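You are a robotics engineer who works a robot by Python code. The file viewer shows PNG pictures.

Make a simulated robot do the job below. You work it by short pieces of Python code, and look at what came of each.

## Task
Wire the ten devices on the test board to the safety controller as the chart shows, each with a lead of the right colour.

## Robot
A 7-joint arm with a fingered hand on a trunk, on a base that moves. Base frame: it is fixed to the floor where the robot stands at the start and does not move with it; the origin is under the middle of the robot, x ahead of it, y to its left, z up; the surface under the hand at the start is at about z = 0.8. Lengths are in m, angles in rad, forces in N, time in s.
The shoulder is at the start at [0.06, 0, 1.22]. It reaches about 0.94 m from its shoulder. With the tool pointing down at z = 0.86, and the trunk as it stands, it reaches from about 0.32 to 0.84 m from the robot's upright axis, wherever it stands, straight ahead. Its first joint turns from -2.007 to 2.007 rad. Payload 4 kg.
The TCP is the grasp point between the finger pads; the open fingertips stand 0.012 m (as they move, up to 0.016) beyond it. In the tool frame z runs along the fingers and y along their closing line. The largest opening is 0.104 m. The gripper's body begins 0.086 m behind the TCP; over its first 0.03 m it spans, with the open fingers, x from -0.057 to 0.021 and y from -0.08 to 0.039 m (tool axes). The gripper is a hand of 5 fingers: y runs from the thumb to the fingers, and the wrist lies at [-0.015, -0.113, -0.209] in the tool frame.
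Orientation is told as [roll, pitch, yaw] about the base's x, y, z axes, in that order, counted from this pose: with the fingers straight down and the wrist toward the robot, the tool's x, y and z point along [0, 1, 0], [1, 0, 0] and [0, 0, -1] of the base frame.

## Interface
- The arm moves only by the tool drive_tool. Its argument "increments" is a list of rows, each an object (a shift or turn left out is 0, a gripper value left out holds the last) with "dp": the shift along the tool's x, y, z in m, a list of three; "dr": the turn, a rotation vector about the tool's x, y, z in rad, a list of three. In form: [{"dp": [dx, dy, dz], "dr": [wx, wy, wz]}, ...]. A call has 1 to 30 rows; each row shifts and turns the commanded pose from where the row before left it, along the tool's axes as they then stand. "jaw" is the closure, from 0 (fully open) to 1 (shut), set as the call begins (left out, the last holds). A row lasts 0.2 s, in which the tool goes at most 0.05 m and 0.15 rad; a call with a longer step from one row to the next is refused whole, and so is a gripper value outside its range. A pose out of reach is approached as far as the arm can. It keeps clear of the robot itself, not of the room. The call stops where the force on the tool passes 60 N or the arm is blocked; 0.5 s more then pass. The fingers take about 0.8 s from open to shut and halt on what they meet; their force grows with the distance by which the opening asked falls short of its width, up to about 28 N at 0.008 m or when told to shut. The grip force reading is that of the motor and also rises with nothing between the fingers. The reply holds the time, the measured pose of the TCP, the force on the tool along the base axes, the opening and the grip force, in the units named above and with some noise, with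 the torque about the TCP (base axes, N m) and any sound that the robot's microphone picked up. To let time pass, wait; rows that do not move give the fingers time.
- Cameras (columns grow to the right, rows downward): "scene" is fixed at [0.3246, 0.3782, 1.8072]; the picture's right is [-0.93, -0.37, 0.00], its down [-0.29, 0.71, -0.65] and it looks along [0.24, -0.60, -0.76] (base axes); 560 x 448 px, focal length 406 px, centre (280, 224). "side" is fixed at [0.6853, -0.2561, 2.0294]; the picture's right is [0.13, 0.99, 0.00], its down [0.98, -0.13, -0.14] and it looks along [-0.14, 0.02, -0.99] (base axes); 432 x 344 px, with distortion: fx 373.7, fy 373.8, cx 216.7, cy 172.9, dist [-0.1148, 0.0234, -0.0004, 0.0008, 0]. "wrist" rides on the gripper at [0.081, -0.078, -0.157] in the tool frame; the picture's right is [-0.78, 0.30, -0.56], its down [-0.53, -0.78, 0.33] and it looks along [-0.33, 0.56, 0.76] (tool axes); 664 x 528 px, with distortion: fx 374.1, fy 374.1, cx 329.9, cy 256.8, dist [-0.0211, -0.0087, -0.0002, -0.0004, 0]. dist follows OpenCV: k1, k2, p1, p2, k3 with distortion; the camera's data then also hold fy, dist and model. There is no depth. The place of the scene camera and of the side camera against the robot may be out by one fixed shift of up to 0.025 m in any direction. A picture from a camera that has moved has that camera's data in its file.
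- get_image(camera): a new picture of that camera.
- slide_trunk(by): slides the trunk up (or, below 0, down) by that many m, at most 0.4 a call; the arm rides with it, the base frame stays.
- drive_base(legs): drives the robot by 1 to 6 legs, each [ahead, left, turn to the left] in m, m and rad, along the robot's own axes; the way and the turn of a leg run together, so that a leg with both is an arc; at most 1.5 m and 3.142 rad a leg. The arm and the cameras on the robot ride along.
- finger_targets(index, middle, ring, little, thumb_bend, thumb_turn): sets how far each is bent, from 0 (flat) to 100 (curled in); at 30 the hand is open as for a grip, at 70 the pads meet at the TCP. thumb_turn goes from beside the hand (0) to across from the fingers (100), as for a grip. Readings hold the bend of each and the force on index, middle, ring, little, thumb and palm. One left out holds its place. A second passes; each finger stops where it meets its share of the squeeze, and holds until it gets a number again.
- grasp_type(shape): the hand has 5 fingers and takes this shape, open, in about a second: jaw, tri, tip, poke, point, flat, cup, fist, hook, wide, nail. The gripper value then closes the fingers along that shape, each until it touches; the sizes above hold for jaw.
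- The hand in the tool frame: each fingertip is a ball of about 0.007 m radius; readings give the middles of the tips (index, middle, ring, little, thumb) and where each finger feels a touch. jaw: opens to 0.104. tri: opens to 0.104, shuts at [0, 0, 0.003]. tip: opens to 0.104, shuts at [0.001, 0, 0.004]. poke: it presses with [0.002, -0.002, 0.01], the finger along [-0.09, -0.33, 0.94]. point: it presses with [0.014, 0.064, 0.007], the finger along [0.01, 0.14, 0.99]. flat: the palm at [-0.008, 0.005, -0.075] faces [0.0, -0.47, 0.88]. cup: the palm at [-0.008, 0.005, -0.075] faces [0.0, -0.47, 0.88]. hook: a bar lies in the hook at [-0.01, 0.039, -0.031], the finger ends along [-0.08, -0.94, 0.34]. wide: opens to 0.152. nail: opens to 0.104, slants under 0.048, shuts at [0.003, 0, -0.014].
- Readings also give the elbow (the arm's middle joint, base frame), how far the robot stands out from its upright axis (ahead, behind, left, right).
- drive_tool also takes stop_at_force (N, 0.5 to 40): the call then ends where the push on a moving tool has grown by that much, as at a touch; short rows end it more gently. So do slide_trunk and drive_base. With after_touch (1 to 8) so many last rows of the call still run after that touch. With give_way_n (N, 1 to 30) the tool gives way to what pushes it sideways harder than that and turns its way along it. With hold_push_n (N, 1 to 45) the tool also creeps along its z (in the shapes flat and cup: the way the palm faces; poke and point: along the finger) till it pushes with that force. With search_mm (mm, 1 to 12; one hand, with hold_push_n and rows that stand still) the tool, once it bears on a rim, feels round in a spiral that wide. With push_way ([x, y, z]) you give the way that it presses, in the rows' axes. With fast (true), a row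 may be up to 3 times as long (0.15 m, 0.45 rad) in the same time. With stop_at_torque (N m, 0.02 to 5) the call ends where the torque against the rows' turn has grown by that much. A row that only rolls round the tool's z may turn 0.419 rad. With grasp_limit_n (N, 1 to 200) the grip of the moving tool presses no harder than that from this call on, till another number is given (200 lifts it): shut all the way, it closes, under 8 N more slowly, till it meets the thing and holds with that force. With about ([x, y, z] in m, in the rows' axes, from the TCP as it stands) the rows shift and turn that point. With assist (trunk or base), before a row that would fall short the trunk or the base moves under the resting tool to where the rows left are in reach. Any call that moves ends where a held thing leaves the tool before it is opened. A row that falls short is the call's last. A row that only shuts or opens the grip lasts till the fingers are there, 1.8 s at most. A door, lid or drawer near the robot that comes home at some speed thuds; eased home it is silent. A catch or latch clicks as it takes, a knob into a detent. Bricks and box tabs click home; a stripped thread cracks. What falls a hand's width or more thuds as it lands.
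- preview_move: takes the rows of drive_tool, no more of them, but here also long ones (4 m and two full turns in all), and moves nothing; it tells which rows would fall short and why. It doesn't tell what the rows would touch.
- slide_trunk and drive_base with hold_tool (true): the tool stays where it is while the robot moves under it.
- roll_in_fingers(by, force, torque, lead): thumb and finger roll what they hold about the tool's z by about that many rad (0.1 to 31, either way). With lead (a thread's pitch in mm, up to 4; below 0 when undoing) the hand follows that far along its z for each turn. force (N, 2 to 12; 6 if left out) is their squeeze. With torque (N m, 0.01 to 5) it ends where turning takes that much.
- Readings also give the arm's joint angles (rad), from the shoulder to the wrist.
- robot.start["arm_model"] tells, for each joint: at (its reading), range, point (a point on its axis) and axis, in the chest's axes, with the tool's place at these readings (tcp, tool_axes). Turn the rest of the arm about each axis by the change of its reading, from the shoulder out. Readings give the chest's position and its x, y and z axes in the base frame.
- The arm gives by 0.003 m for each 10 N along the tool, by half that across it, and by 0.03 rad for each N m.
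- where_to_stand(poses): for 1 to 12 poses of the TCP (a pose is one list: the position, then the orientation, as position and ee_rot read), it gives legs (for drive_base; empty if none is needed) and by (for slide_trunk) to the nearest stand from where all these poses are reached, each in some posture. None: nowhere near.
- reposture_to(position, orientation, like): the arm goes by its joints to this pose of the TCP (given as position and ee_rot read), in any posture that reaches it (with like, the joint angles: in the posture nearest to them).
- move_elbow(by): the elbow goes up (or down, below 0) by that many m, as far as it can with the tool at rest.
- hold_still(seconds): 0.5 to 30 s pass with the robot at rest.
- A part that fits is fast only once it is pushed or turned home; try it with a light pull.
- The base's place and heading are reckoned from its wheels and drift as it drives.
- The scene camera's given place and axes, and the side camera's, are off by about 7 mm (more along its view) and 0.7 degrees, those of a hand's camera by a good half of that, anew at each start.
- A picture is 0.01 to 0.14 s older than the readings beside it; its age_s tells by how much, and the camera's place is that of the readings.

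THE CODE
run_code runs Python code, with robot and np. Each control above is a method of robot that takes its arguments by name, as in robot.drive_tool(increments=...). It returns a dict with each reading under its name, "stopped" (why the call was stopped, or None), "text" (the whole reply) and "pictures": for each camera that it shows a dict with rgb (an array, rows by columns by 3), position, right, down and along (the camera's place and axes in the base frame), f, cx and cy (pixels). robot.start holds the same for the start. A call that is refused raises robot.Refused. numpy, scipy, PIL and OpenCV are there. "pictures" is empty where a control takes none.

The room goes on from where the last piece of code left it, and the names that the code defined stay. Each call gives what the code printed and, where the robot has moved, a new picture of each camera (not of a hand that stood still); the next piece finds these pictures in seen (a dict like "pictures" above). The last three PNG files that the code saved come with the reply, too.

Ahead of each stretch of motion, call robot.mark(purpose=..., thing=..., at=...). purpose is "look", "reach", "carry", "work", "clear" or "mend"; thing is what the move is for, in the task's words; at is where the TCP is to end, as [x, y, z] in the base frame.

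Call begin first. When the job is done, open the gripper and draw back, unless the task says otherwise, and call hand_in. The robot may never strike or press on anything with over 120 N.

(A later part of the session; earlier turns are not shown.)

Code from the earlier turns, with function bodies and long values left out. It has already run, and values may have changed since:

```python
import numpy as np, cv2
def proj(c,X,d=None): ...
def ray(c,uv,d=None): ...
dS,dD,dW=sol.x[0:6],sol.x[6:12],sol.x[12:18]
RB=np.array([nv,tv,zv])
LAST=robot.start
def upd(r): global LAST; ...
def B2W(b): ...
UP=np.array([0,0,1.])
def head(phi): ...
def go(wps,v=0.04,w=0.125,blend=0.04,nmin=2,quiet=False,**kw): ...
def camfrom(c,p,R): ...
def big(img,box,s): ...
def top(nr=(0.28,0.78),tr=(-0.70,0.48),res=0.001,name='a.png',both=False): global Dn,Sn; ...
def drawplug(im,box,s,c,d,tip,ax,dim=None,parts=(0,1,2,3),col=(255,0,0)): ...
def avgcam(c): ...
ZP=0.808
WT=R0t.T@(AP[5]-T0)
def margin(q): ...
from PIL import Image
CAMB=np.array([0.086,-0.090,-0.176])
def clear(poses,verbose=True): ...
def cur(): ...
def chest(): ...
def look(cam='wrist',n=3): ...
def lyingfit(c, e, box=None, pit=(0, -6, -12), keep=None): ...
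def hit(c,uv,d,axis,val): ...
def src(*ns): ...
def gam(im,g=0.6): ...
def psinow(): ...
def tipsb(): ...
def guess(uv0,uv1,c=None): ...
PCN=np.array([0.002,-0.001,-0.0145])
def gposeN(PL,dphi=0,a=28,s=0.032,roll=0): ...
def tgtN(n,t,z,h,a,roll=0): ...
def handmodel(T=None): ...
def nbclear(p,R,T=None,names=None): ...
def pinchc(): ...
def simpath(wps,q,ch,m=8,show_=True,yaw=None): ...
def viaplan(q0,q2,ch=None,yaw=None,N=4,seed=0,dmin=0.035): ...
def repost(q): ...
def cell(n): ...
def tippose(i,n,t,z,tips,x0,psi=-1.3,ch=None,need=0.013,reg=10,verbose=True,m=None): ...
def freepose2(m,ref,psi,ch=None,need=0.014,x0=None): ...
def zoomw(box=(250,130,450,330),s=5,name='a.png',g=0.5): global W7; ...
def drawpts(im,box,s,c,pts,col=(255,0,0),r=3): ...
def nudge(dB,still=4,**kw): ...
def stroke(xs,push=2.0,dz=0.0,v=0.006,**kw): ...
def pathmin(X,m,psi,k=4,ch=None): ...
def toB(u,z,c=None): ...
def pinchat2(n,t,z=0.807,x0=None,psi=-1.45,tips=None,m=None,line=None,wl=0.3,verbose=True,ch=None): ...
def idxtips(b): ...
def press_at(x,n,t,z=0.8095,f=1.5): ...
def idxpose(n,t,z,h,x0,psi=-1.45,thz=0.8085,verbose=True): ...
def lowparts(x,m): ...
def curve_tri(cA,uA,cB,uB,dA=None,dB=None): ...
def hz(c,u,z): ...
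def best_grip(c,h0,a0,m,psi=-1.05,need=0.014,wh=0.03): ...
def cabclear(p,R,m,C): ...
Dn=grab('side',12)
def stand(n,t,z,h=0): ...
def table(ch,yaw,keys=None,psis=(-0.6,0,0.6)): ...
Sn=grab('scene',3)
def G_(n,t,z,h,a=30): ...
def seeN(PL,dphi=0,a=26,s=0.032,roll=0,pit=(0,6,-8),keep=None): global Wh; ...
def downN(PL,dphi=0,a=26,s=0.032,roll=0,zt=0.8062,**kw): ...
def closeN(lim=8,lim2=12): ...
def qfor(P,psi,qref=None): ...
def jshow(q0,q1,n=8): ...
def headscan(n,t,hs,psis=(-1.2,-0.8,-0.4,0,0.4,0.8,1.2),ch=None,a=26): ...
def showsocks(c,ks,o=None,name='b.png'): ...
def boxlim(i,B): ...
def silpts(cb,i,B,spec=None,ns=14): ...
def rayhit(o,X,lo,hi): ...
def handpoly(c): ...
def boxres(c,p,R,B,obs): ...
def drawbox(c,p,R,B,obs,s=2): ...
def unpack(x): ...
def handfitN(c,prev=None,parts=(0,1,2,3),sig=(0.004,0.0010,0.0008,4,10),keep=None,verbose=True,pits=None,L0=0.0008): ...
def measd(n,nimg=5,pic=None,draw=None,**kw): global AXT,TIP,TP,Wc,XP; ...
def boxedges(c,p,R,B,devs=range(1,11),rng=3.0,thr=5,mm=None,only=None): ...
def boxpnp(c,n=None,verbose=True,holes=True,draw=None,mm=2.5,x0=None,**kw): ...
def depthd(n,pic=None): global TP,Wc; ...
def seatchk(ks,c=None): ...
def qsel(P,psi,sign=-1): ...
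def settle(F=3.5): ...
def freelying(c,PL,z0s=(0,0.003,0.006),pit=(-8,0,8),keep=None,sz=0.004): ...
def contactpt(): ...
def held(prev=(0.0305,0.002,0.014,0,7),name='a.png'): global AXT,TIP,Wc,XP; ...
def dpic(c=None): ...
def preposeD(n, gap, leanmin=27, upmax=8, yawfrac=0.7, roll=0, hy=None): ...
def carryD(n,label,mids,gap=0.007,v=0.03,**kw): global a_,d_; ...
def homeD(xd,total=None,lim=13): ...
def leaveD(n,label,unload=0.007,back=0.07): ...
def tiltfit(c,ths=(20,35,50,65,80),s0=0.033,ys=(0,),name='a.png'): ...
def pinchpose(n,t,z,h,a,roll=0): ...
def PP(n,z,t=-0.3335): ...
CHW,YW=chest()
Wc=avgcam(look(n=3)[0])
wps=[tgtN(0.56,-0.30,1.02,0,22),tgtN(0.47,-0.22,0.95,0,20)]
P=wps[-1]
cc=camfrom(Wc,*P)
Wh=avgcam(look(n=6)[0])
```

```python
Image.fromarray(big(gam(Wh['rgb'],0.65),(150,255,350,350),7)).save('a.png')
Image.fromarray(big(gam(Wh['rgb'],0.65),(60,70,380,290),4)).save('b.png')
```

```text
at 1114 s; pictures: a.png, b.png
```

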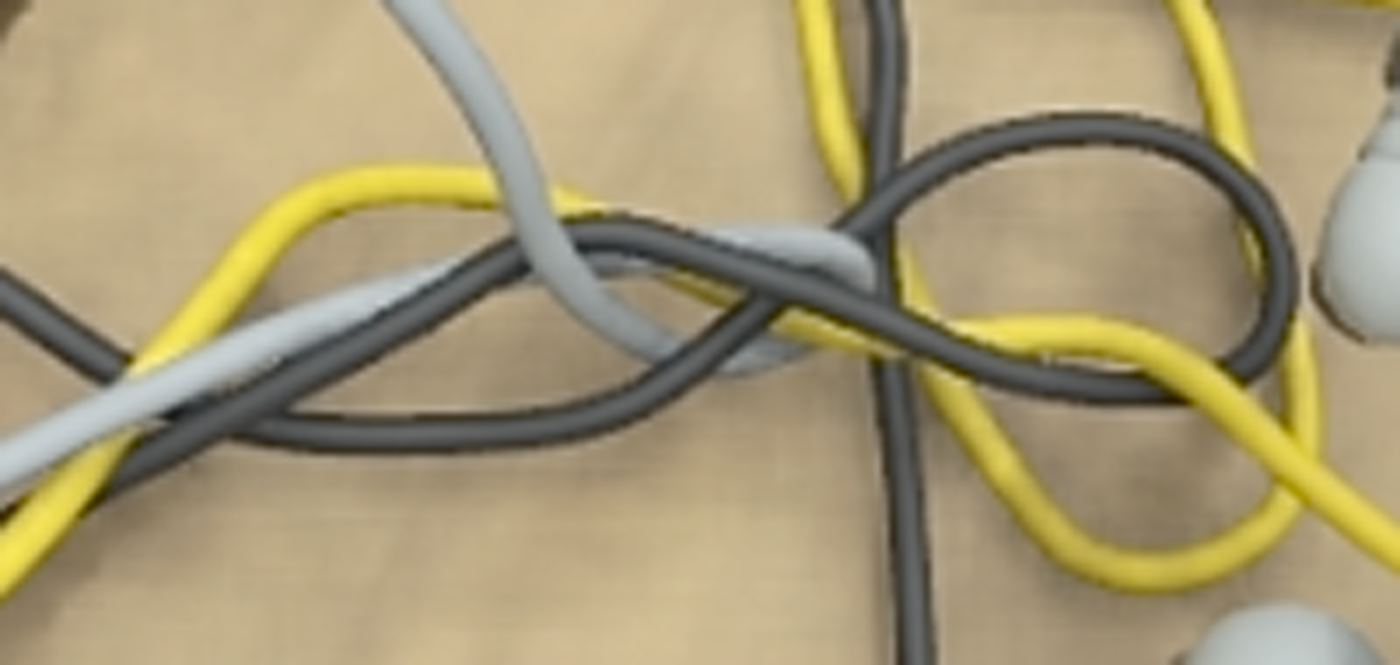

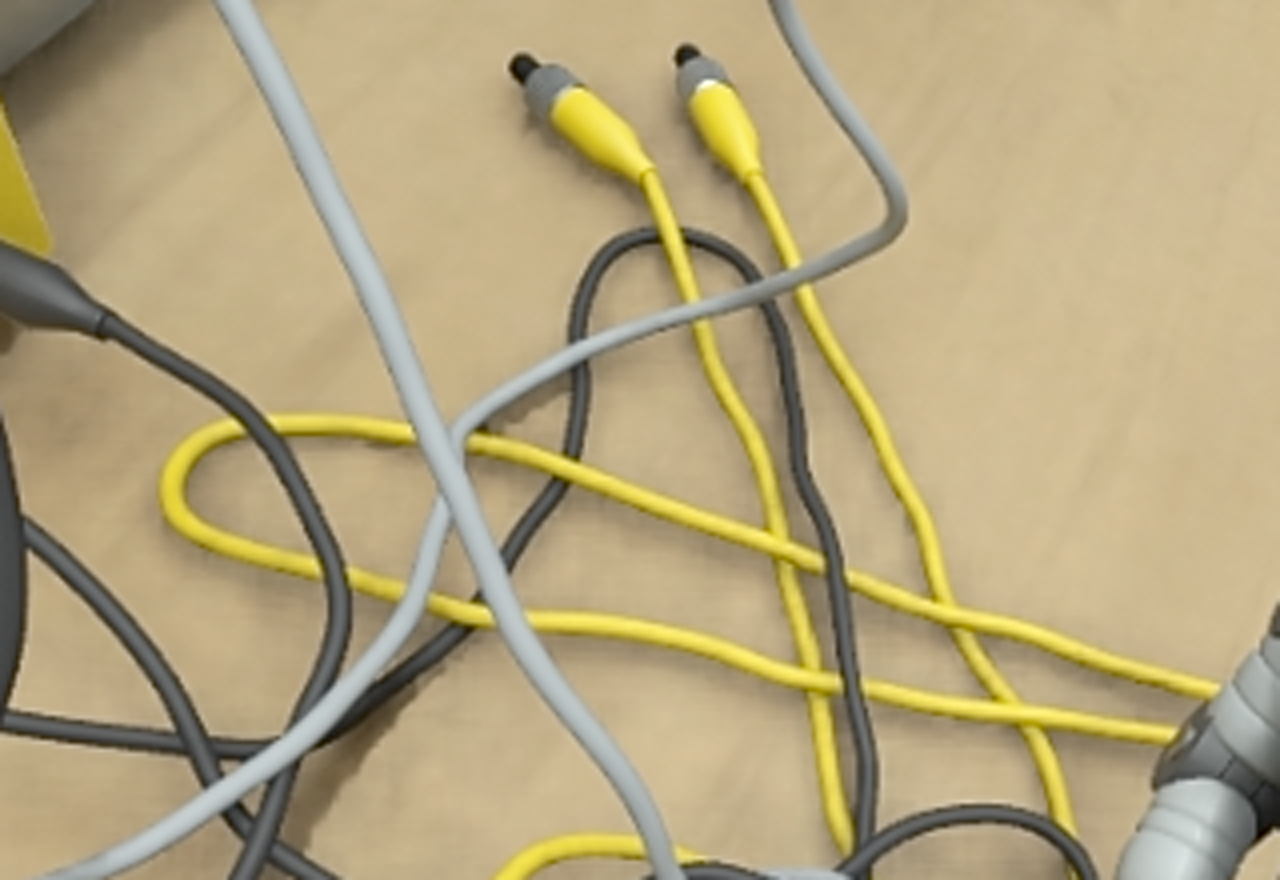

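```python
VK=Wh
wps=[tgtN(0.50,-0.10,0.93,0,20),tgtN(0.56,-0.01,0.90,0,20)]
P=wps[-1]; cc=camfrom(Wc,*P)
for X in ((0.63,-0.1,0.81),(0.645,-0.06,0.81),(0.64,0.02,0.81),(0.57,-0.2,0.81)): print(X,proj(cc,B2W(X),dW).round())
r=go(wps,v=0.04,blend=0.04)
Wh=avgcam(look(n=6)[0]); Image.fromarray(big(gam(Wh['rgb'],0.7),(40,150,360,450),4)).save('a.png')
```

```text
(0.63, -0.1, 0.81) [259. 230.]
(0.645, -0.06, 0.81) [217. 262.]
(0.64, 0.02, 0.81) [165. 369.]
(0.57, -0.2, 0.81) [360. 176.]
rows 8 err mm [-1.  -2.  -1.3] deg 0.18
TCP(board) [ 0.5621 -0.013   0.8844] {'t': 1117.2, 'stopped': None, 'ft_force': [0.7, 0.3, 1.1], 'finger_gap': 0.0212, 'grip_force': 0.1, 'joint angles': [0.44, 1.522, 0.717, 1.785, 1.016, -1.375, 0.154]}
at 1117 s; pictures: scene, wrist, side, a.png
```

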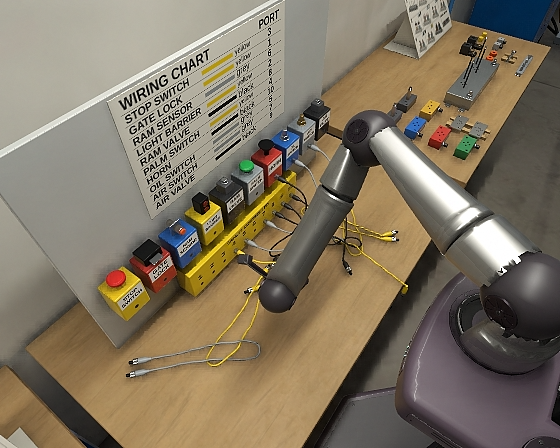

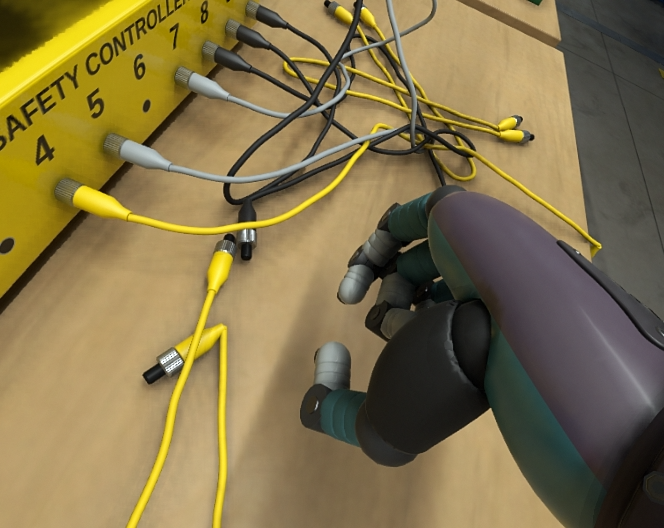

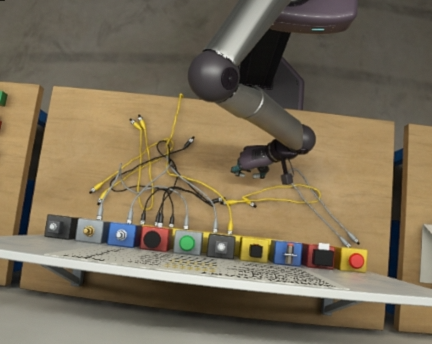

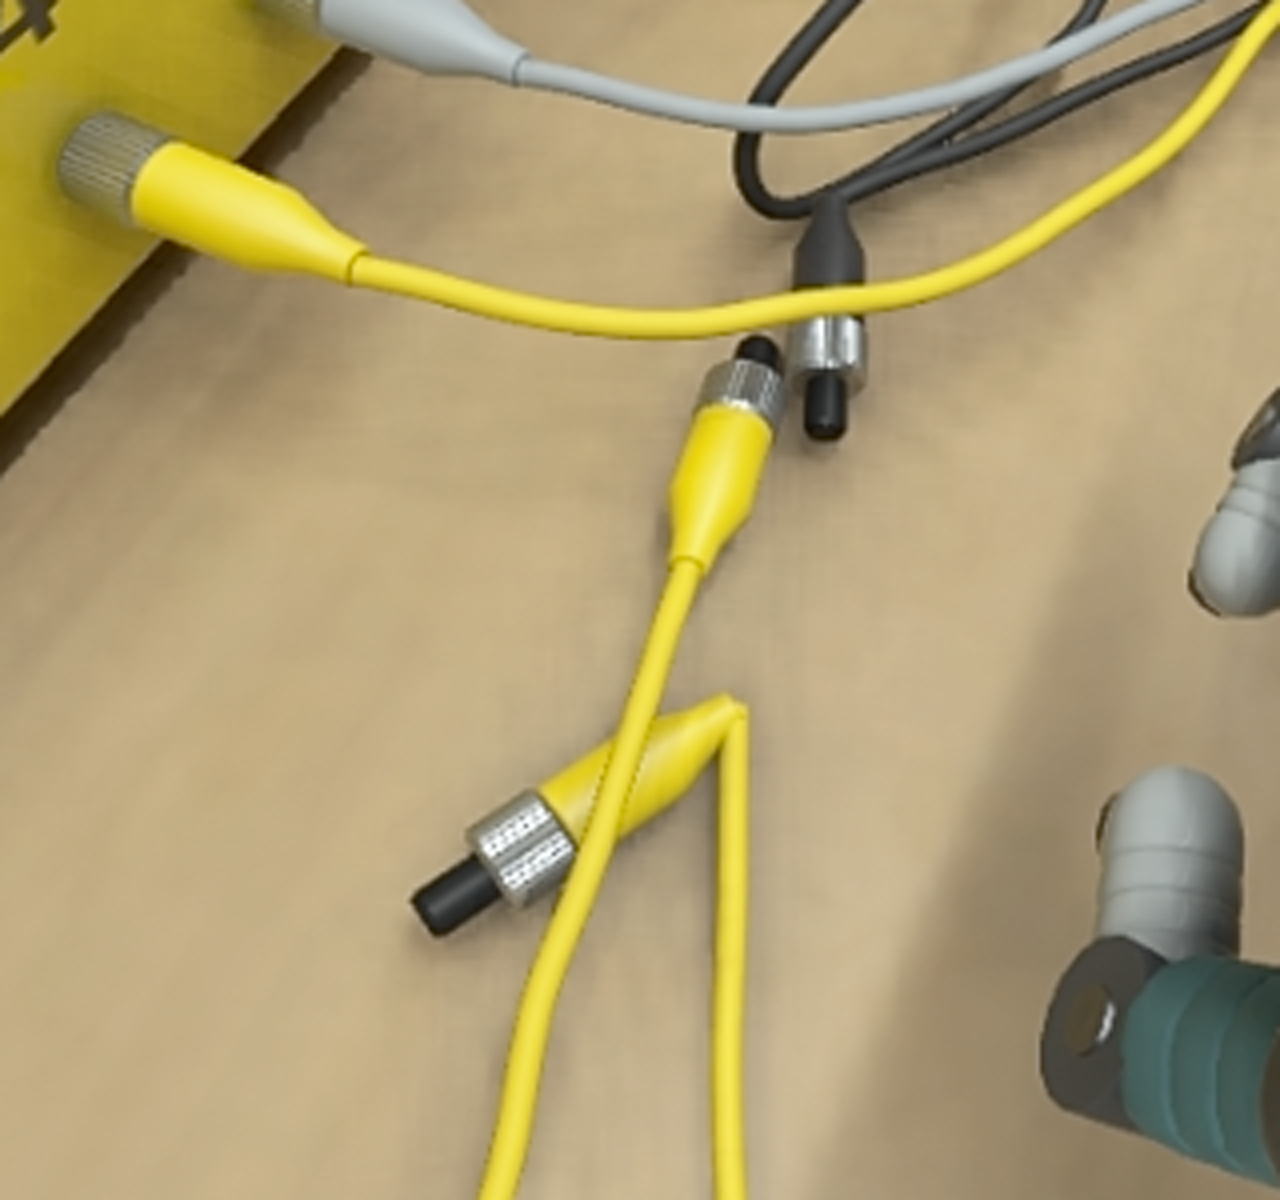

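```python
V2=Wh
print('psi',psinow())
for nt in ((0.65,0.06),(0.627,-0.075)):
    print(nt); headscan(*nt,(0,40,65,90,110),ch=chest()[0])
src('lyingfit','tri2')
YL2=guess((144,380),(223,326)); YL1=guess((230,235),(211,291)); BM1=guess((246,258),(247,199)); print(YL2,YL1,BM1)
for nm,PL in (('YL2',YL2),('YL1',YL1),('BM1',BM1)):
    xl,fl=lyingfit(Wh,PL,keep=lambda u:np.ones(len(u),bool)); print(nm,xl)
```

```text
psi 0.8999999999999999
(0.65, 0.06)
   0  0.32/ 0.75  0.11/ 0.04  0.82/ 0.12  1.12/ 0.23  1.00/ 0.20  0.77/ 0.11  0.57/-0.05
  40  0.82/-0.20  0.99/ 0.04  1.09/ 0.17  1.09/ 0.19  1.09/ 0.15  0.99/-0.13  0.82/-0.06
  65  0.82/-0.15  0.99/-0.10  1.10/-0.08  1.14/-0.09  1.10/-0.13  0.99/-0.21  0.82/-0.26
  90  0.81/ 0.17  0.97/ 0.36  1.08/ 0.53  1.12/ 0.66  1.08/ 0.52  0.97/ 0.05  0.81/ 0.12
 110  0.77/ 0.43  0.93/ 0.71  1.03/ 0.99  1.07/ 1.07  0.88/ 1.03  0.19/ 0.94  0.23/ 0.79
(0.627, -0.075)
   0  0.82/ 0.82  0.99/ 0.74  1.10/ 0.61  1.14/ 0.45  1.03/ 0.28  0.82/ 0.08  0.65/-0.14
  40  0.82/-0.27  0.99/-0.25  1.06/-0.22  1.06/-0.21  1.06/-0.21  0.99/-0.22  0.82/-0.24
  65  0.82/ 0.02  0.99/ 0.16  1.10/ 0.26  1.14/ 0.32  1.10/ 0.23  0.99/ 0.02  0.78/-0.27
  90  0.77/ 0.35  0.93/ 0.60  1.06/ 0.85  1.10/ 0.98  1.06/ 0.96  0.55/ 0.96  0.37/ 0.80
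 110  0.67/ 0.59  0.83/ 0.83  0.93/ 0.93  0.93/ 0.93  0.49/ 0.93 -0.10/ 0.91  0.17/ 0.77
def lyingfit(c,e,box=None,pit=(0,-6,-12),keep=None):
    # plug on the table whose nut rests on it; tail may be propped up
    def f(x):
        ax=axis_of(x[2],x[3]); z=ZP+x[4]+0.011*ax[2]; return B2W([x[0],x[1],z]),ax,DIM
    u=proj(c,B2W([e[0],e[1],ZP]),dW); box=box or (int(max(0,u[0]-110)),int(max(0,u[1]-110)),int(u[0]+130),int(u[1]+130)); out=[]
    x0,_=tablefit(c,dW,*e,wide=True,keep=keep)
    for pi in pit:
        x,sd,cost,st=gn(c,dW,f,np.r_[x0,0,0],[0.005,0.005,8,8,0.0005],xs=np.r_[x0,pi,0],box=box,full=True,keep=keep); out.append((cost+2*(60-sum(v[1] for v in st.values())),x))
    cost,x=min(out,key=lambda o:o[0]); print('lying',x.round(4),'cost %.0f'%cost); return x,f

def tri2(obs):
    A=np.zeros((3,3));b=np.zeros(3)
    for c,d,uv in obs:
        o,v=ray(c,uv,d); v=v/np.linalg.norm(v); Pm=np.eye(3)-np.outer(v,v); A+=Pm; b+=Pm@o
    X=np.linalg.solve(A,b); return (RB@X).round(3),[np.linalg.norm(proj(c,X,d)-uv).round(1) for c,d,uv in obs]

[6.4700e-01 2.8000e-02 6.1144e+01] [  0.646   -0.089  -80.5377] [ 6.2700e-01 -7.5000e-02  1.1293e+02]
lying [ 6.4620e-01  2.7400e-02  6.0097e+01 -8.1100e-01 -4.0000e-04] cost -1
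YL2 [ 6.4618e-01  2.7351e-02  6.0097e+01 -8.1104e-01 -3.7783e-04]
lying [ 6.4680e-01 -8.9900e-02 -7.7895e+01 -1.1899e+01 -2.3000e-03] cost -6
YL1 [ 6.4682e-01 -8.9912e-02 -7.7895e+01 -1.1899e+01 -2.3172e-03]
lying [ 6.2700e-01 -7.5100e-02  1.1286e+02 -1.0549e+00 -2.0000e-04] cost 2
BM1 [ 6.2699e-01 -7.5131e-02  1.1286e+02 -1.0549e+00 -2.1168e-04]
at 1117 s; pictures: none, as the robot has not moved
```

```python
def ridge(c,u,dirn,half=6,col='y'):
    im=c['rgb'].astype(np.float32); nrm=np.array([-dirn[1],dirn[0]])/np.hypot(*dirn); s=np.linspace(-half,half,49); al=np.array(dirn)/np.hypot(*dirn)
    pts=np.array(u)[None,None,:]+s[:,None,None]*nrm+np.array([-1.,0,1])[None,:,None]*al-0.5
    v=cv2.remap(im,pts[...,0].astype(np.float32),pts[...,1].astype(np.float32),cv2.INTER_CUBIC).mean(1)
    y={'y':v[:,1]-v[:,2]-0.0*v[:,0],'k':-v.sum(1),'g':v[:,2]-v[:,0]}[col]; y=y-np.median(np.r_[y[:6],y[-6:]]); y=np.clip(y-0.35*y.max(),0,None)
    return np.array(u)+nrm*(s@y/y.sum())
def cable3(c,uv,dirw,c2,d2,dir2,col='y',zs=np.arange(0.801,0.86,0.0005),half2=3):
    u=ridge(c,uv,dirw,col=col); best=[]
    for z in zs:
        o,v=ray(c,u,dW); X=o+v*(z-o[2])/v[2]; u2=proj(c2,X,d2); best.append((z,X,u2))
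    im=c2['rgb'].astype(np.float32); U=np.array([b[2] for b in best])-0.5
    v=cv2.remap(im,U[:,0][None].astype(np.float32),U[:,1][None].astype(np.float32),cv2.INTER_CUBIC)[0]
    y={'y':v[:,1]-v[:,2],'k':-v.sum(1),'g':v[:,2]-v[:,0]}[col]; y=np.clip(y-(y.min()+0.6*(y.max()-y.min())),0,None); z=zs@y/y.sum()
    o,v=ray(c,u,dW); return (RB@(o+v*(z-o[2])/v[2])).round(4)
for uv in ((176,395),(170,420),(164,448),(153,478),(138,510)):
    print(uv,'top',cable3(V2,uv,(-0.25,1),Dn,dD,None,zs=np.arange(0.79,0.83,0.0005)),'scene',cable3(V2,uv,(-0.25,1),Sn,dS,None,zs=np.arange(0.79,0.825,0.0005)))
for uv in ((160,224),(200,231),(235,227),(262,223),(290,213),(320,196)):
    print(uv,'top',cable3(V2,uv,(1,0),Dn,dD,None,zs=np.arange(0.81,0.865,0.0005)),'scene',cable3(V2,uv,(1,0),Sn,dS,None,zs=np.arange(0.81,0.865,0.0005)))
```

```text
(176, 395) top [0.6236 0.0305 0.8208] scene [0.6253 0.0291 0.8098]
(170, 420) top [0.62   0.0433 0.8212] scene [0.6221 0.0422 0.8059]
(164, 448) top [0.6162 0.0567 0.82  ] scene [0.6173 0.0565 0.8119]
(153, 478) top [0.6145 0.0709 0.8189] scene [0.6154 0.0712 0.8112]
(138, 510) top [0.6141 0.0857 0.8185] scene [0.6153 0.0869 0.8073]
(160, 224) top [ 0.6789 -0.0539  0.8444] scene [ 0.6735 -0.0472  0.8569]
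(200, 231) top [ 0.6558 -0.0613  0.8437] scene [ 0.6509 -0.0526  0.8589]
(235, 227) top [ 0.6361 -0.0703  0.85  ] scene [ 0.6356 -0.069   0.852 ]
(262, 223) top [ 0.6238 -0.0888  0.8386] scene [ 0.6282 -0.1066  0.8127]
(290, 213) top [ 0.6098 -0.1105  0.833 ] scene [ 0.6104 -0.1154  0.8266]
(320, 196) top [ 0.5952 -0.1402  0.8325] scene [ 0.5955 -0.1459  0.8262]
at 1117 s; pictures: none, as the robot has not moved
```

```python
wps=[tgtN(0.59,0.02,0.885,50,18),tgtN(0.620,0.052,0.85,100,15)]
q=simpath(wps,np.array(LAST['joint angles']),chest()[0]); print(nbclear(*wps[-1]),clear([wps[-1]]))
robot.mark(purpose='reach',thing='yellow lead lying across its own plug',at=[float(x) for x in tgtN(0.620,0.052,0.812,100,15)[0]])
r=go(wps,v=0.04,blend=0.03,jaw=0.82,grasp_limit_n=12); print('psi',psinow())
Wh=avgcam(look(n=5)[0]); Image.fromarray(big(gam(Wh['rgb'],0.7),(140,170,460,470),3)).save('a.png')
```

```text
0 [0.592 0.021 0.871] [ 0.47  1.43  0.5   1.85  0.41 -0.92 -0.16] margin 0.68 step 0.08 E [ 0.43 -0.14  1.37] W [0.45 0.03 1.06] arm/board 0.225 hand 0.097 chest 0.192
1 [0.621 0.054 0.835] [ 0.58  1.53  0.52  1.57 -0.36 -0.28 -0.36] margin 0.82 step 0.11 E [ 0.41 -0.17  1.34] W [ 0.52 -0.03  1.03] arm/board 0.174 hand 0.064 chest 0.193
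clearance [(('index', 'table'), 64), (('little', 'table'), 65), (('little', 'controller'), 68)]
(69.3, 'little') 0.06440756570567875
rows 16 err mm [1.5 1.6 1.2] deg 0.44
TCP(board) [0.6222 0.0556 0.8367] {'t': 1121.6, 'stopped': None, 'ft_force': [0.0, 0.1, 1.3], 'finger_gap': 0.0192, 'grip_force': 0.0, 'joint angles': [0.562, 1.504, 0.51, 1.583, -0.344, -0.298, -0.354]}
psi 0.6299999999999999
at 1122 s; pictures: scene, wrist, side, a.png
```

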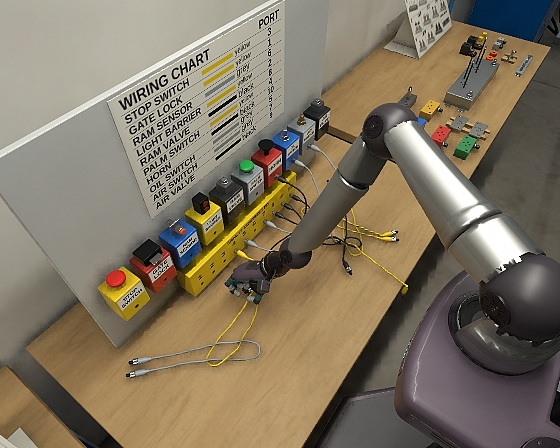

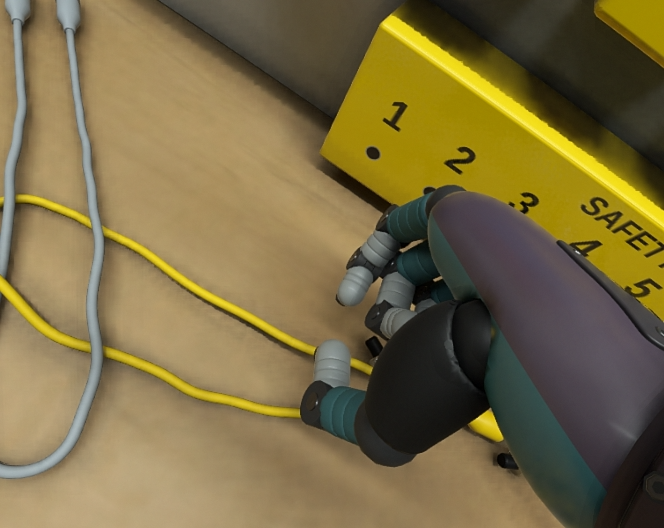

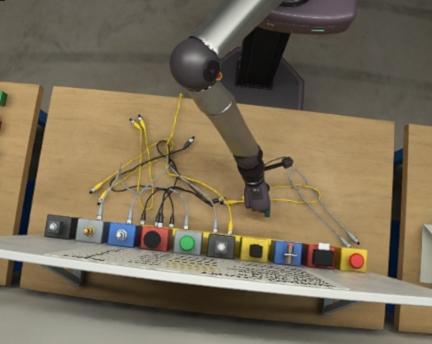

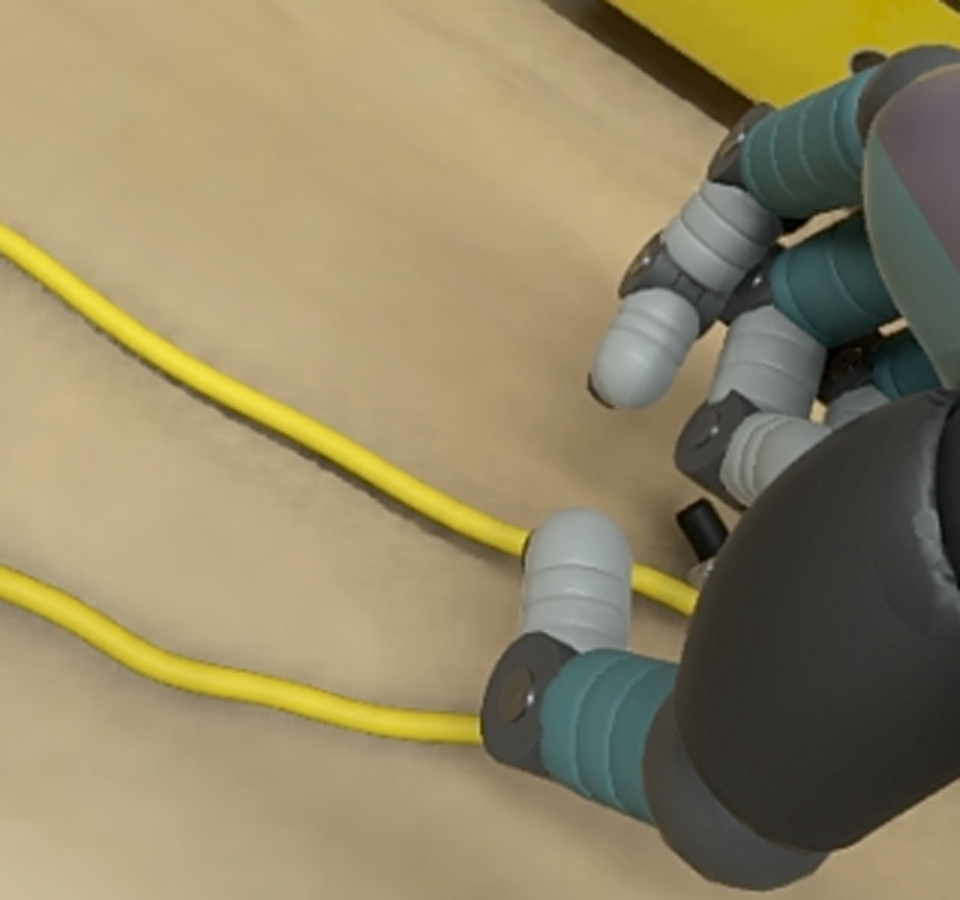

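```python
for uv in ((250,321),(280,335),(305,347),(361,367)):
    print(uv,cable3(Wh,uv,(1,0.45),V2,dW,None,zs=np.arange(0.795,0.83,0.0002)))
print(tipsb()[[0,4]])
```

```text
(250, 321) [0.6146 0.092  0.8122]
(280, 335) [0.6149 0.0743 0.814 ]
(305, 347) [0.6163 0.0597 0.8155]
(361, 367) [0.6244 0.028  0.8172]
[[0.6391 0.058  0.8516]
 [0.606  0.0512 0.8517]]
at 1122 s; pictures: none, as the robot has not moved
```

```python
off=cur()[0]-Wh['ap']
g,R=pinchpose(0.6190,0.046,0.8155,102,15); g=g+off
r=go([(g+UP*0.012,R),(g,R)],v=0.012,blend=0.004); print(tipsb()[[0,4]])
r=upd(robot.drive_tool(increments=[dict(dp=[0,0,0])]*3,jaw=1.0,grasp_limit_n=10)); print('shut',r['grip_force'],r['finger_gap'],r['finger forces'],tipsb()[[0,4]])
Wh=avgcam(look(n=3)[0]); Image.fromarray(big(gam(Wh['rgb'],0.7),(240,250,420,400),5)).save('a.png')
```

```text
rows 5 err mm [-1.1  0.6  0. ] deg 0.28
TCP(board) [0.6173 0.0469 0.8011] {'t': 1123.0, 'stopped': None, 'ft_force': [0.0, 0.3, 0.2], 'finger_gap': 0.0192, 'grip_force': 0.1, 'joint angles': [0.623, 1.623, 0.546, 1.487, -0.461, -0.239, -0.379]}
[[0.6342 0.0499 0.8159]
 [0.6015 0.0418 0.8162]]
shut 9.8 0.0 [0.1, 0.1, 0.1, 0.1, 0.1, 0.0] [[0.6187 0.0477 0.8153]
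 [0.6053 0.0431 0.816 ]]
at 1125 s; pictures: scene, wrist, side, a.png
```

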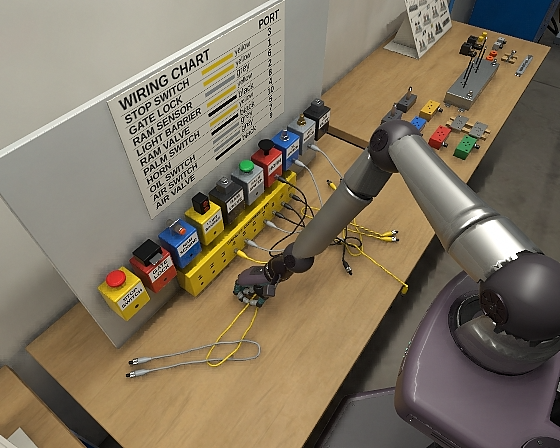

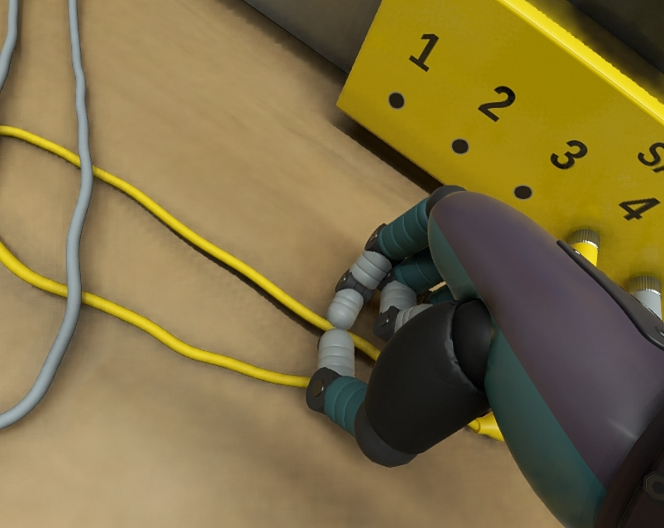

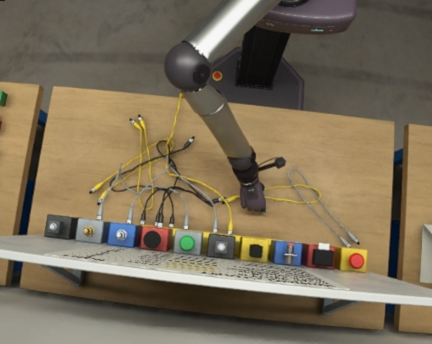

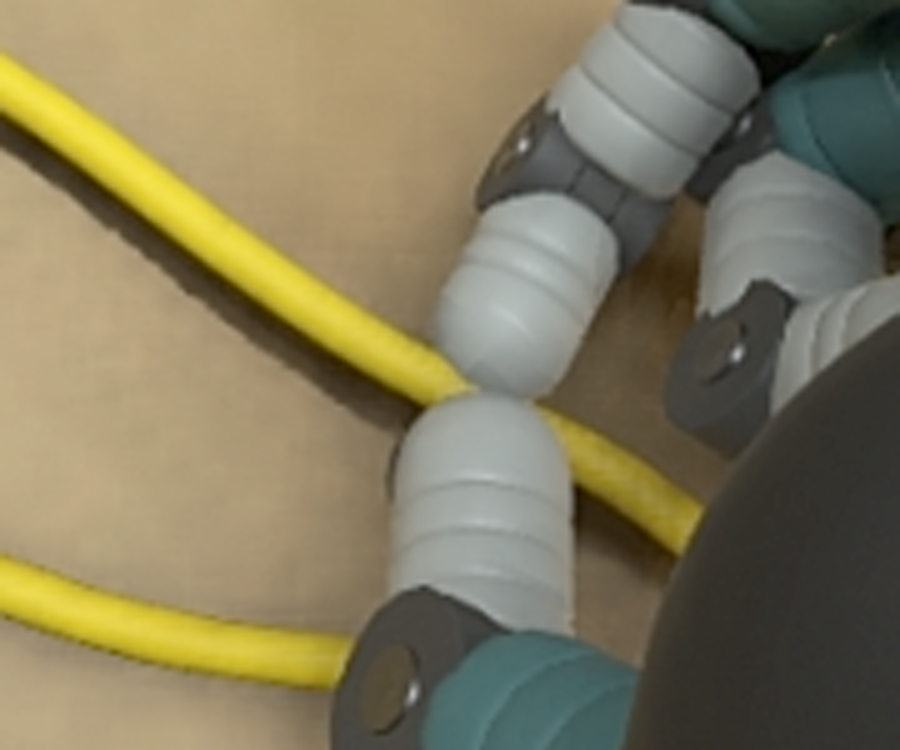

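```python
for uv in ((260,372),(285,379),(303,382)): print(hit(Wh,ridge(Wh,uv,(1,0.2),half=8),dW,2,0.8025))
def pressat(n,t,h,a=15,zup=0.822,F=2.5,via=(),v=0.02,**kw):
    g,R=pinchpose(n,t,0.8085,h,a)
    r=go(list(via)+[(g+UP*(zup-0.8085),R),(g+UP*0.003,R)],v=v,blend=0.005,quiet=True,**kw)
    r=upd(robot.drive_tool(increments=[dict(dp=list(R.T@(-UP*0.0016)))]*2+[dict(dp=[0,0,0])],hold_push_n=F,push_way=[float(x) for x in R.T@(-UP)]))
    print('press F',r['ft_force'],tipsb()[[0,4]].tolist(),r['finger forces']); return r
def dragto(pts,a=15,F=2.5,v=0.015):
    p,R=cur(); z=(p+R@pinchc())[2]
    wps=[pinchpose(n,t,z,h,a) for n,t,h in pts]
    r=go(wps,v=v,blend=0.015,hold_push_n=F,push_way=[float(x) for x in R.T@(-UP)]); print(tipsb()[[0,4]].tolist()); return r
q=simpath([pinchpose(0.59,0.045,0.808,108,15),pinchpose(0.50,0.065,0.808,100,15),pinchpose(0.39,0.085,0.808,90,15)],np.array(LAST['joint angles']),chest()[0])
```

```text
[0.581 0.064 0.802]
[0.585 0.053 0.802]
[0.589 0.045 0.802]
0 [0.595 0.047 0.793] [ 0.7   1.67  0.58  1.5  -0.58 -0.19 -0.43] margin 1.04 step 0.02 E [ 0.39 -0.2   1.28] W [ 0.51 -0.05  0.99] arm/board 0.175 hand 0.022 chest 0.181
1 [0.505 0.066 0.793] [ 0.66  1.64  0.43  1.8  -0.4  -0.58 -0.46] margin 0.85 step 0.05 E [ 0.4 -0.2  1.3] W [ 0.41 -0.02  0.99] arm/board 0.200 hand 0.022 chest 0.153
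2 [0.396 0.085 0.793] [ 0.72  1.78  0.34  2.05 -0.34 -1.03 -0.52] margin 0.60 step 0.06 E [ 0.38 -0.21  1.24] W [0.28 0.02 0.99] arm/board 0.303 hand 0.022 chest 0.079
at 1125 s; pictures: none, as the robot has not moved
```

```python
robot.mark(purpose='work',thing='yellow lead: slide its plug out from under the crossing',at=[float(x) for x in pinchpose(0.40,0.085,0.808,90,15)[0]])
r=pressat(0.589,0.045,110,via=[pinchpose(0.608,0.045,0.823,104,15)],zup=0.82)
c1=look(n=2)[0]
r=dragto([(0.55,0.056,105),(0.48,0.072,98),(0.405,0.085,92)])
c2=look(n=2)[0]
Image.fromarray(np.hstack([big(c1['rgb'],(240,250,420,430),3),big(c2['rgb'],(240,250,420,430),3)])).save('a.png')
```

```text
press F [-1.1, 1.4, 3.2] [[0.5953, 0.0472, 0.8075], [0.584, 0.0408, 0.8089]] [0.0, 0.1, 0.0, 0.0, 0.0, 0.0]
rows 15 err mm [ 0.1 -0.8  0. ] deg 0.36
TCP(board) [0.41   0.085  0.7933] {'t': 1131.0, 'stopped': None, 'ft_force': [1.1, -0.7, 2.3], 'finger_gap': 0.0, 'grip_force': 9.5, 'joint angles': [0.674, 1.747, 0.347, 2.019, -0.342, -0.976, -0.492]}
[[0.4114, 0.0855, 0.8075], [0.3987, 0.083, 0.8089]]
at 1131 s; pictures: scene, wrist, side, a.png
```

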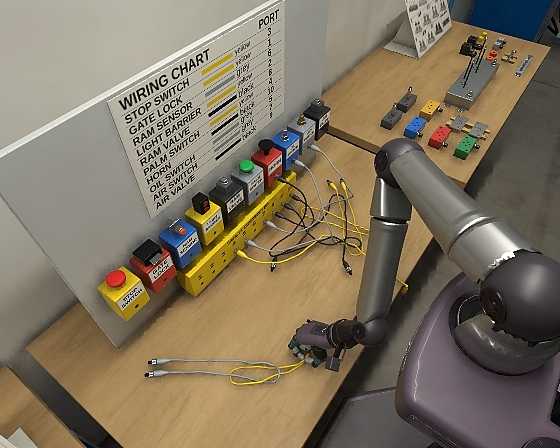

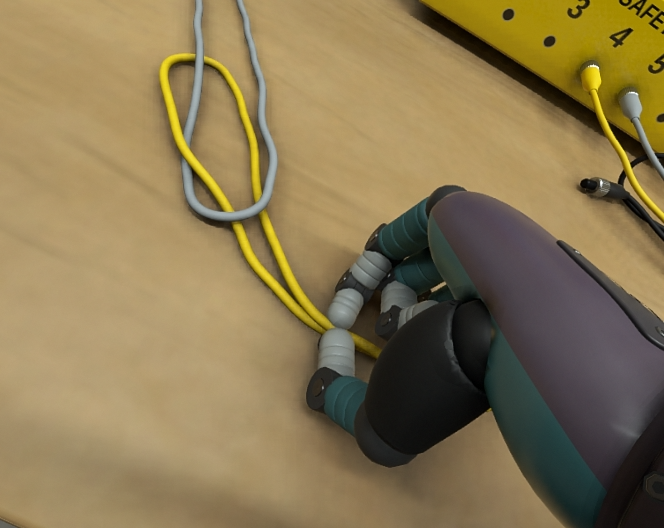

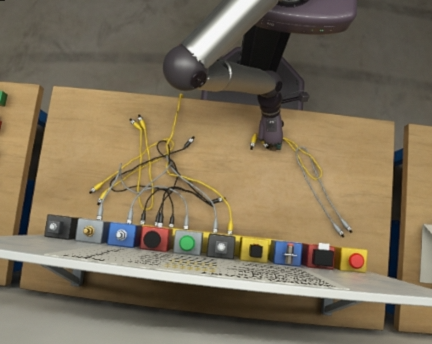

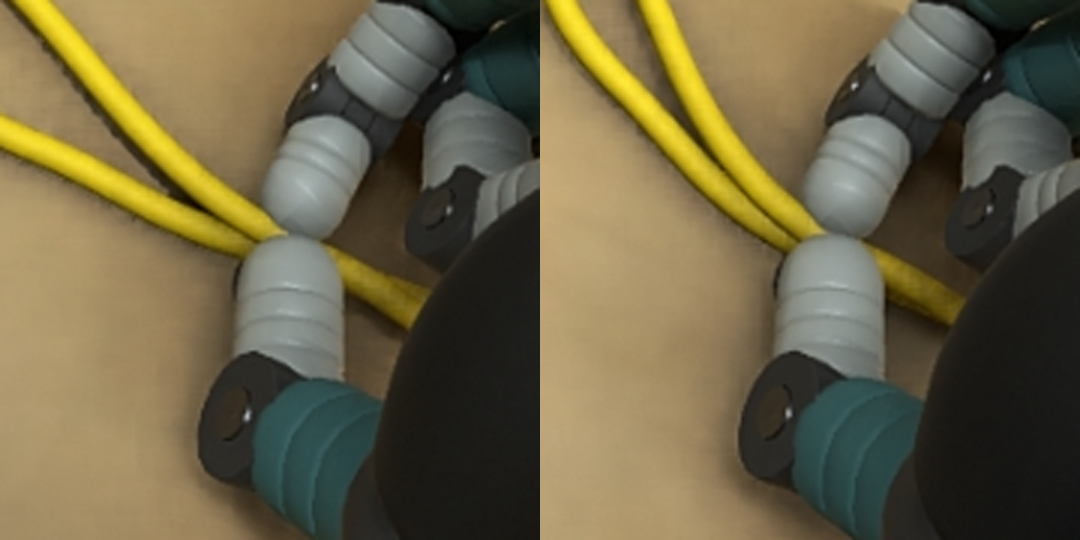

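```python
top((0.30,0.78),(-0.15,0.40),0.0006,'a.png',both=True)
```

```text
at 1132 s; pictures: a.png
```

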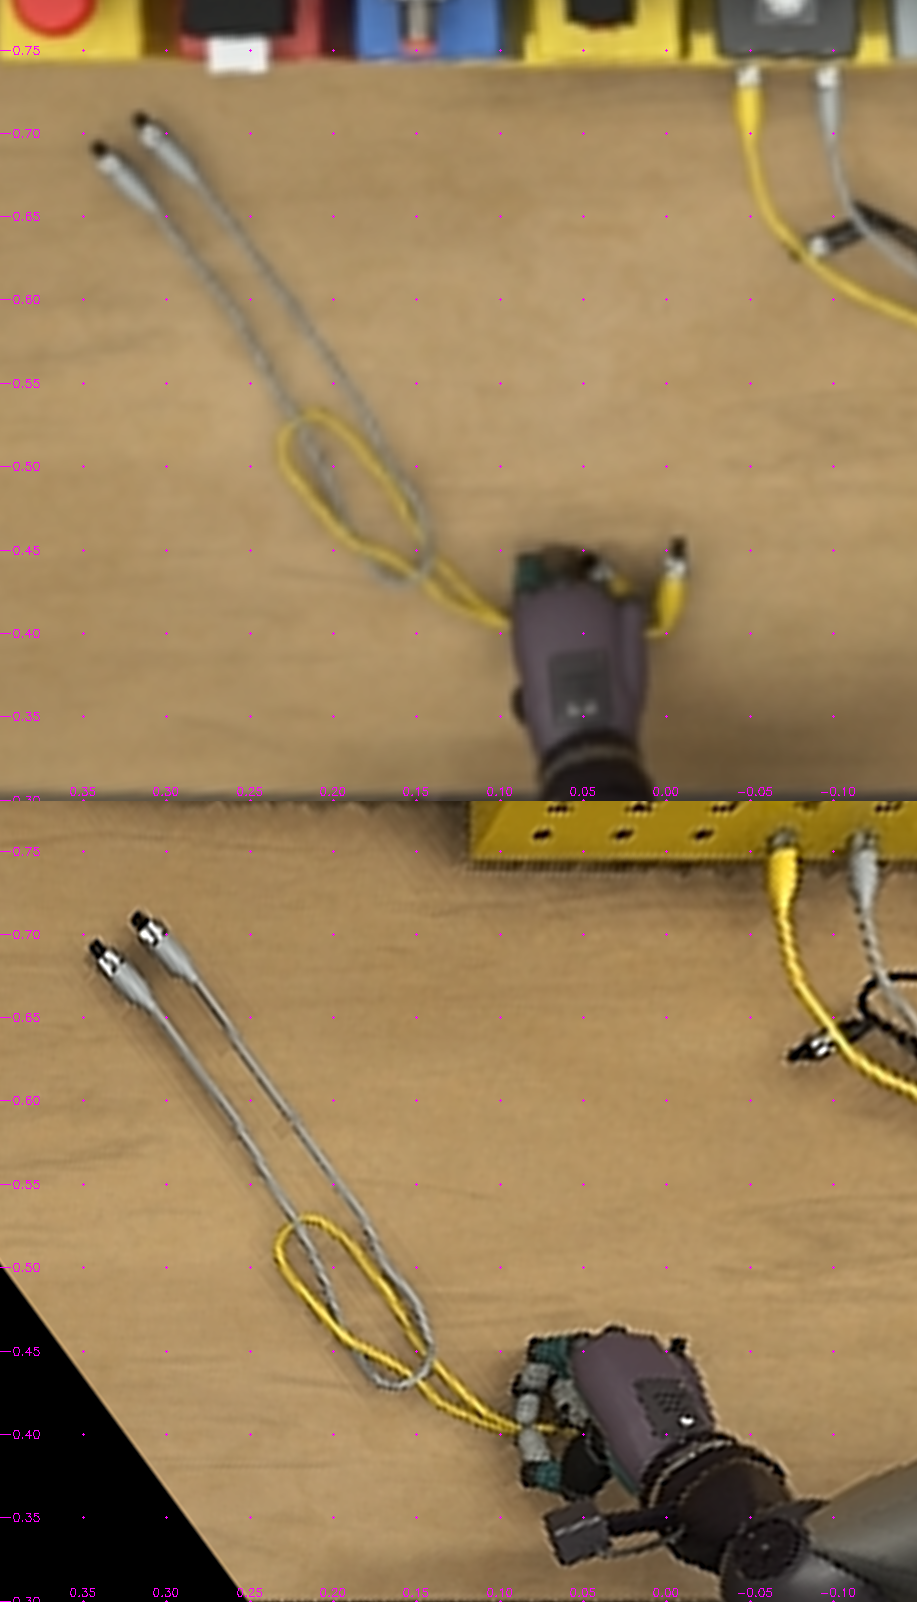

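```python
BM1=np.array([0.627,-0.0751,112.9])
pin=B2W([BM1[0],BM1[1],ZP])-0.016*head(BM1[2]); pb=RB@pin; print(pb)
YMs=np.array([[0.695,-0.0495,0.846],[0.679,-0.054,0.845],[0.656,-0.0613,0.843],[0.637,-0.072,0.840],[0.624,-0.089,0.837],[0.61,-0.111,0.833],[0.595,-0.141,0.831],[0.58,-0.19,0.828]])
YMd=np.vstack([a+(b-a)*np.linspace(0,1,8)[:,None] for a,b in zip(YMs[:-1],YMs[1:])])
Topen=np.array([[0.0022,0.0165,-0.0143],[-0.0089,-0.0047,-0.0473],[-0.0246,-0.0065,-0.0551],[-0.0364,-0.0084,-0.0625],[0.0024,-0.0165,-0.0153]])
def cabclear(p,R,C,T=Topen):
    m=handmodel(T); X=(p+m[0]@R.T)@RB.T; d=np.linalg.norm(X[:,None]-C[None],axis=2).min(1)-m[1]-0.0023; i=np.argmin(d); return float(round(d[i]*1e3,1)),str(m[2][i])
def tabclear(p,R,T=Topen):
    m=handmodel(T); X=(p+m[0]@R.T)@RB.T; d=X[:,2]-0.8-m[1]; o={}
    for di,nm in zip(d,m[2]): o[str(nm)]=min(o.get(str(nm),9),di)
    return {k:round(v*1e3) for k,v in o.items() if v<0.02}
q0=np.array(LAST['joint angles'])
for h in (113,125,140):
  for a in (-15,-30,-40):
    P=tgtN(pb[0],pb[1],0.807,h,a)
    q=simpath([tgtN(0.45,0.06,0.86,95,10),tgtN(0.58,-0.04,0.85,h,a),P],q0,chest()[0],show_=False)
    print(h,a,'cable',cabclear(*P,YMd),'plugs',nbclear(*P,Topen),tabclear(*P),'margin %.2f'%margin(q),q.round(2))
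```

```text
[ 0.6332 -0.0898  0.808 ]
113 -15 cable (-8.2, 'index') plugs (16.6, 'index') {'index': 9, 'index_tip': 0, 'middle': 18, 'thumbp': 7, 'thumb': -1} margin 1.18 [ 0.51  1.53  0.25  1.46 -0.33 -0.43 -0.72]
113 -30 cable (-6.2, 'middle') plugs (18.4, 'index') {'index': 8, 'index_tip': 0, 'middle': 19, 'thumbp': 6, 'thumb': -1} margin 1.14 [ 0.31  1.54  0.12  1.51 -0.   -0.71 -0.93]
113 -40 cable (-8.6, 'middle') plugs (20.9, 'index') {'index': 7, 'index_tip': 0, 'middle': 19, 'thumbp': 5, 'thumb': -1} margin 1.13 [ 0.21  1.58  0.08  1.51  0.16 -0.87 -1.06]
125 -15 cable (-6.1, 'index') plugs (20.2, 'index') {'index': 9, 'index_tip': 0, 'middle': 18, 'thumbp': 7, 'thumb': -1} margin 1.15 [ 0.63  1.56  0.35  1.42 -0.72 -0.32 -0.66]
125 -30 cable (-6.9, 'middle') plugs (24.7, 'index') {'index': 8, 'index_tip': 0, 'middle': 19, 'thumbp': 6, 'thumb': -1} margin 1.15 [ 0.39  1.54  0.12  1.5  -0.33 -0.67 -0.88]
125 -40 cable (-8.7, 'middle') plugs (28.2, 'index') {'index': 7, 'index_tip': 0, 'middle': 19, 'thumbp': 5, 'thumb': -1} margin 1.13 [ 0.28  1.58  0.05  1.52 -0.14 -0.86 -1.01]
140 -15 cable (-7.7, 'thumbp') plugs (17.4, 'little') {'index': 9, 'index_tip': 0, 'middle': 18, 'thumbp': 7, 'thumb': -1} margin 1.00 [ 0.91  1.7   0.69  1.38 -1.58 -0.01 -0.4 ]
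140 -30 cable (-7.7, 'middle') plugs (29.2, 'little') {'index': 8, 'index_tip': 0, 'middle': 19, 'thumbp': 6, 'thumb': -1} margin 1.16 [ 0.48  1.55  0.14  1.45 -0.77 -0.61 -0.77]
140 -40 cable (-6.4, 'middle') plugs (37.7, 'little') {'index': 7, 'index_tip': 0, 'middle': 19, 'thumbp': 5, 'thumb': -1} margin 1.13 [ 0.37  1.58  0.03  1.5  -0.54 -0.84 -0.94]
at 1132 s; pictures: none, as the robot has not moved
```

```python
p,R=cur(); robot.mark(purpose='clear',thing='yellow lead',at=[float(x) for x in p+UP*0.04])
r=upd(robot.drive_tool(increments=[dict(dp=list(R.T@(UP*0.001))),dict(dp=[0,0,0])],jaw=0.80))
P=tgtN(pb[0],pb[1],0.807,125,-32); H=(P[0]-P[1][:,2]*0.036,P[1])
robot.mark(purpose='reach',thing='black plug of port 9 lead',at=[float(x) for x in P[0]])
r=go([(p+UP*0.035,R),tgtN(0.50,0.03,0.865,105,-5),(H[0]-P[1][:,2]*0.02,P[1]),H],v=0.035,blend=0.02); print('psi',psinow())
Wh=avgcam(look(n=4)[0])
xl,fl=lyingfit(Wh,BM1,keep=lambda u:(u[:,0]<368)&(np.linalg.norm(u-[333,360],axis=1)>22)&~((u[:,0]>305)&(u[:,1]>360)))
box=(220,240,440,430); im=big(gam(Wh['rgb'],0.7),box,4); drawplug(im,box,4,Wh,dW,*fl(xl)[:2]); Image.fromarray(im).save('a.png')
```

```text
rows 12 err mm [ 1.5 -1.4 -0.7] deg 0.57
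TCP(board) [ 0.6299 -0.0827  0.8256] {'t': 1135.6, 'stopped': None, 'ft_force': [-0.9, 0.6, 0.7], 'finger_gap': 0.0213, 'grip_force': 0.0, 'joint angles': [0.342, 1.454, 0.113, 1.634, -0.216, -0.742, -0.953]}
psi 0.14000000000000012
lying [ 6.2960e-01 -7.4500e-02  1.1029e+02 -2.5492e+00 -1.9000e-03] cost 37
at 1136 s; pictures: scene, wrist, side, a.png
```

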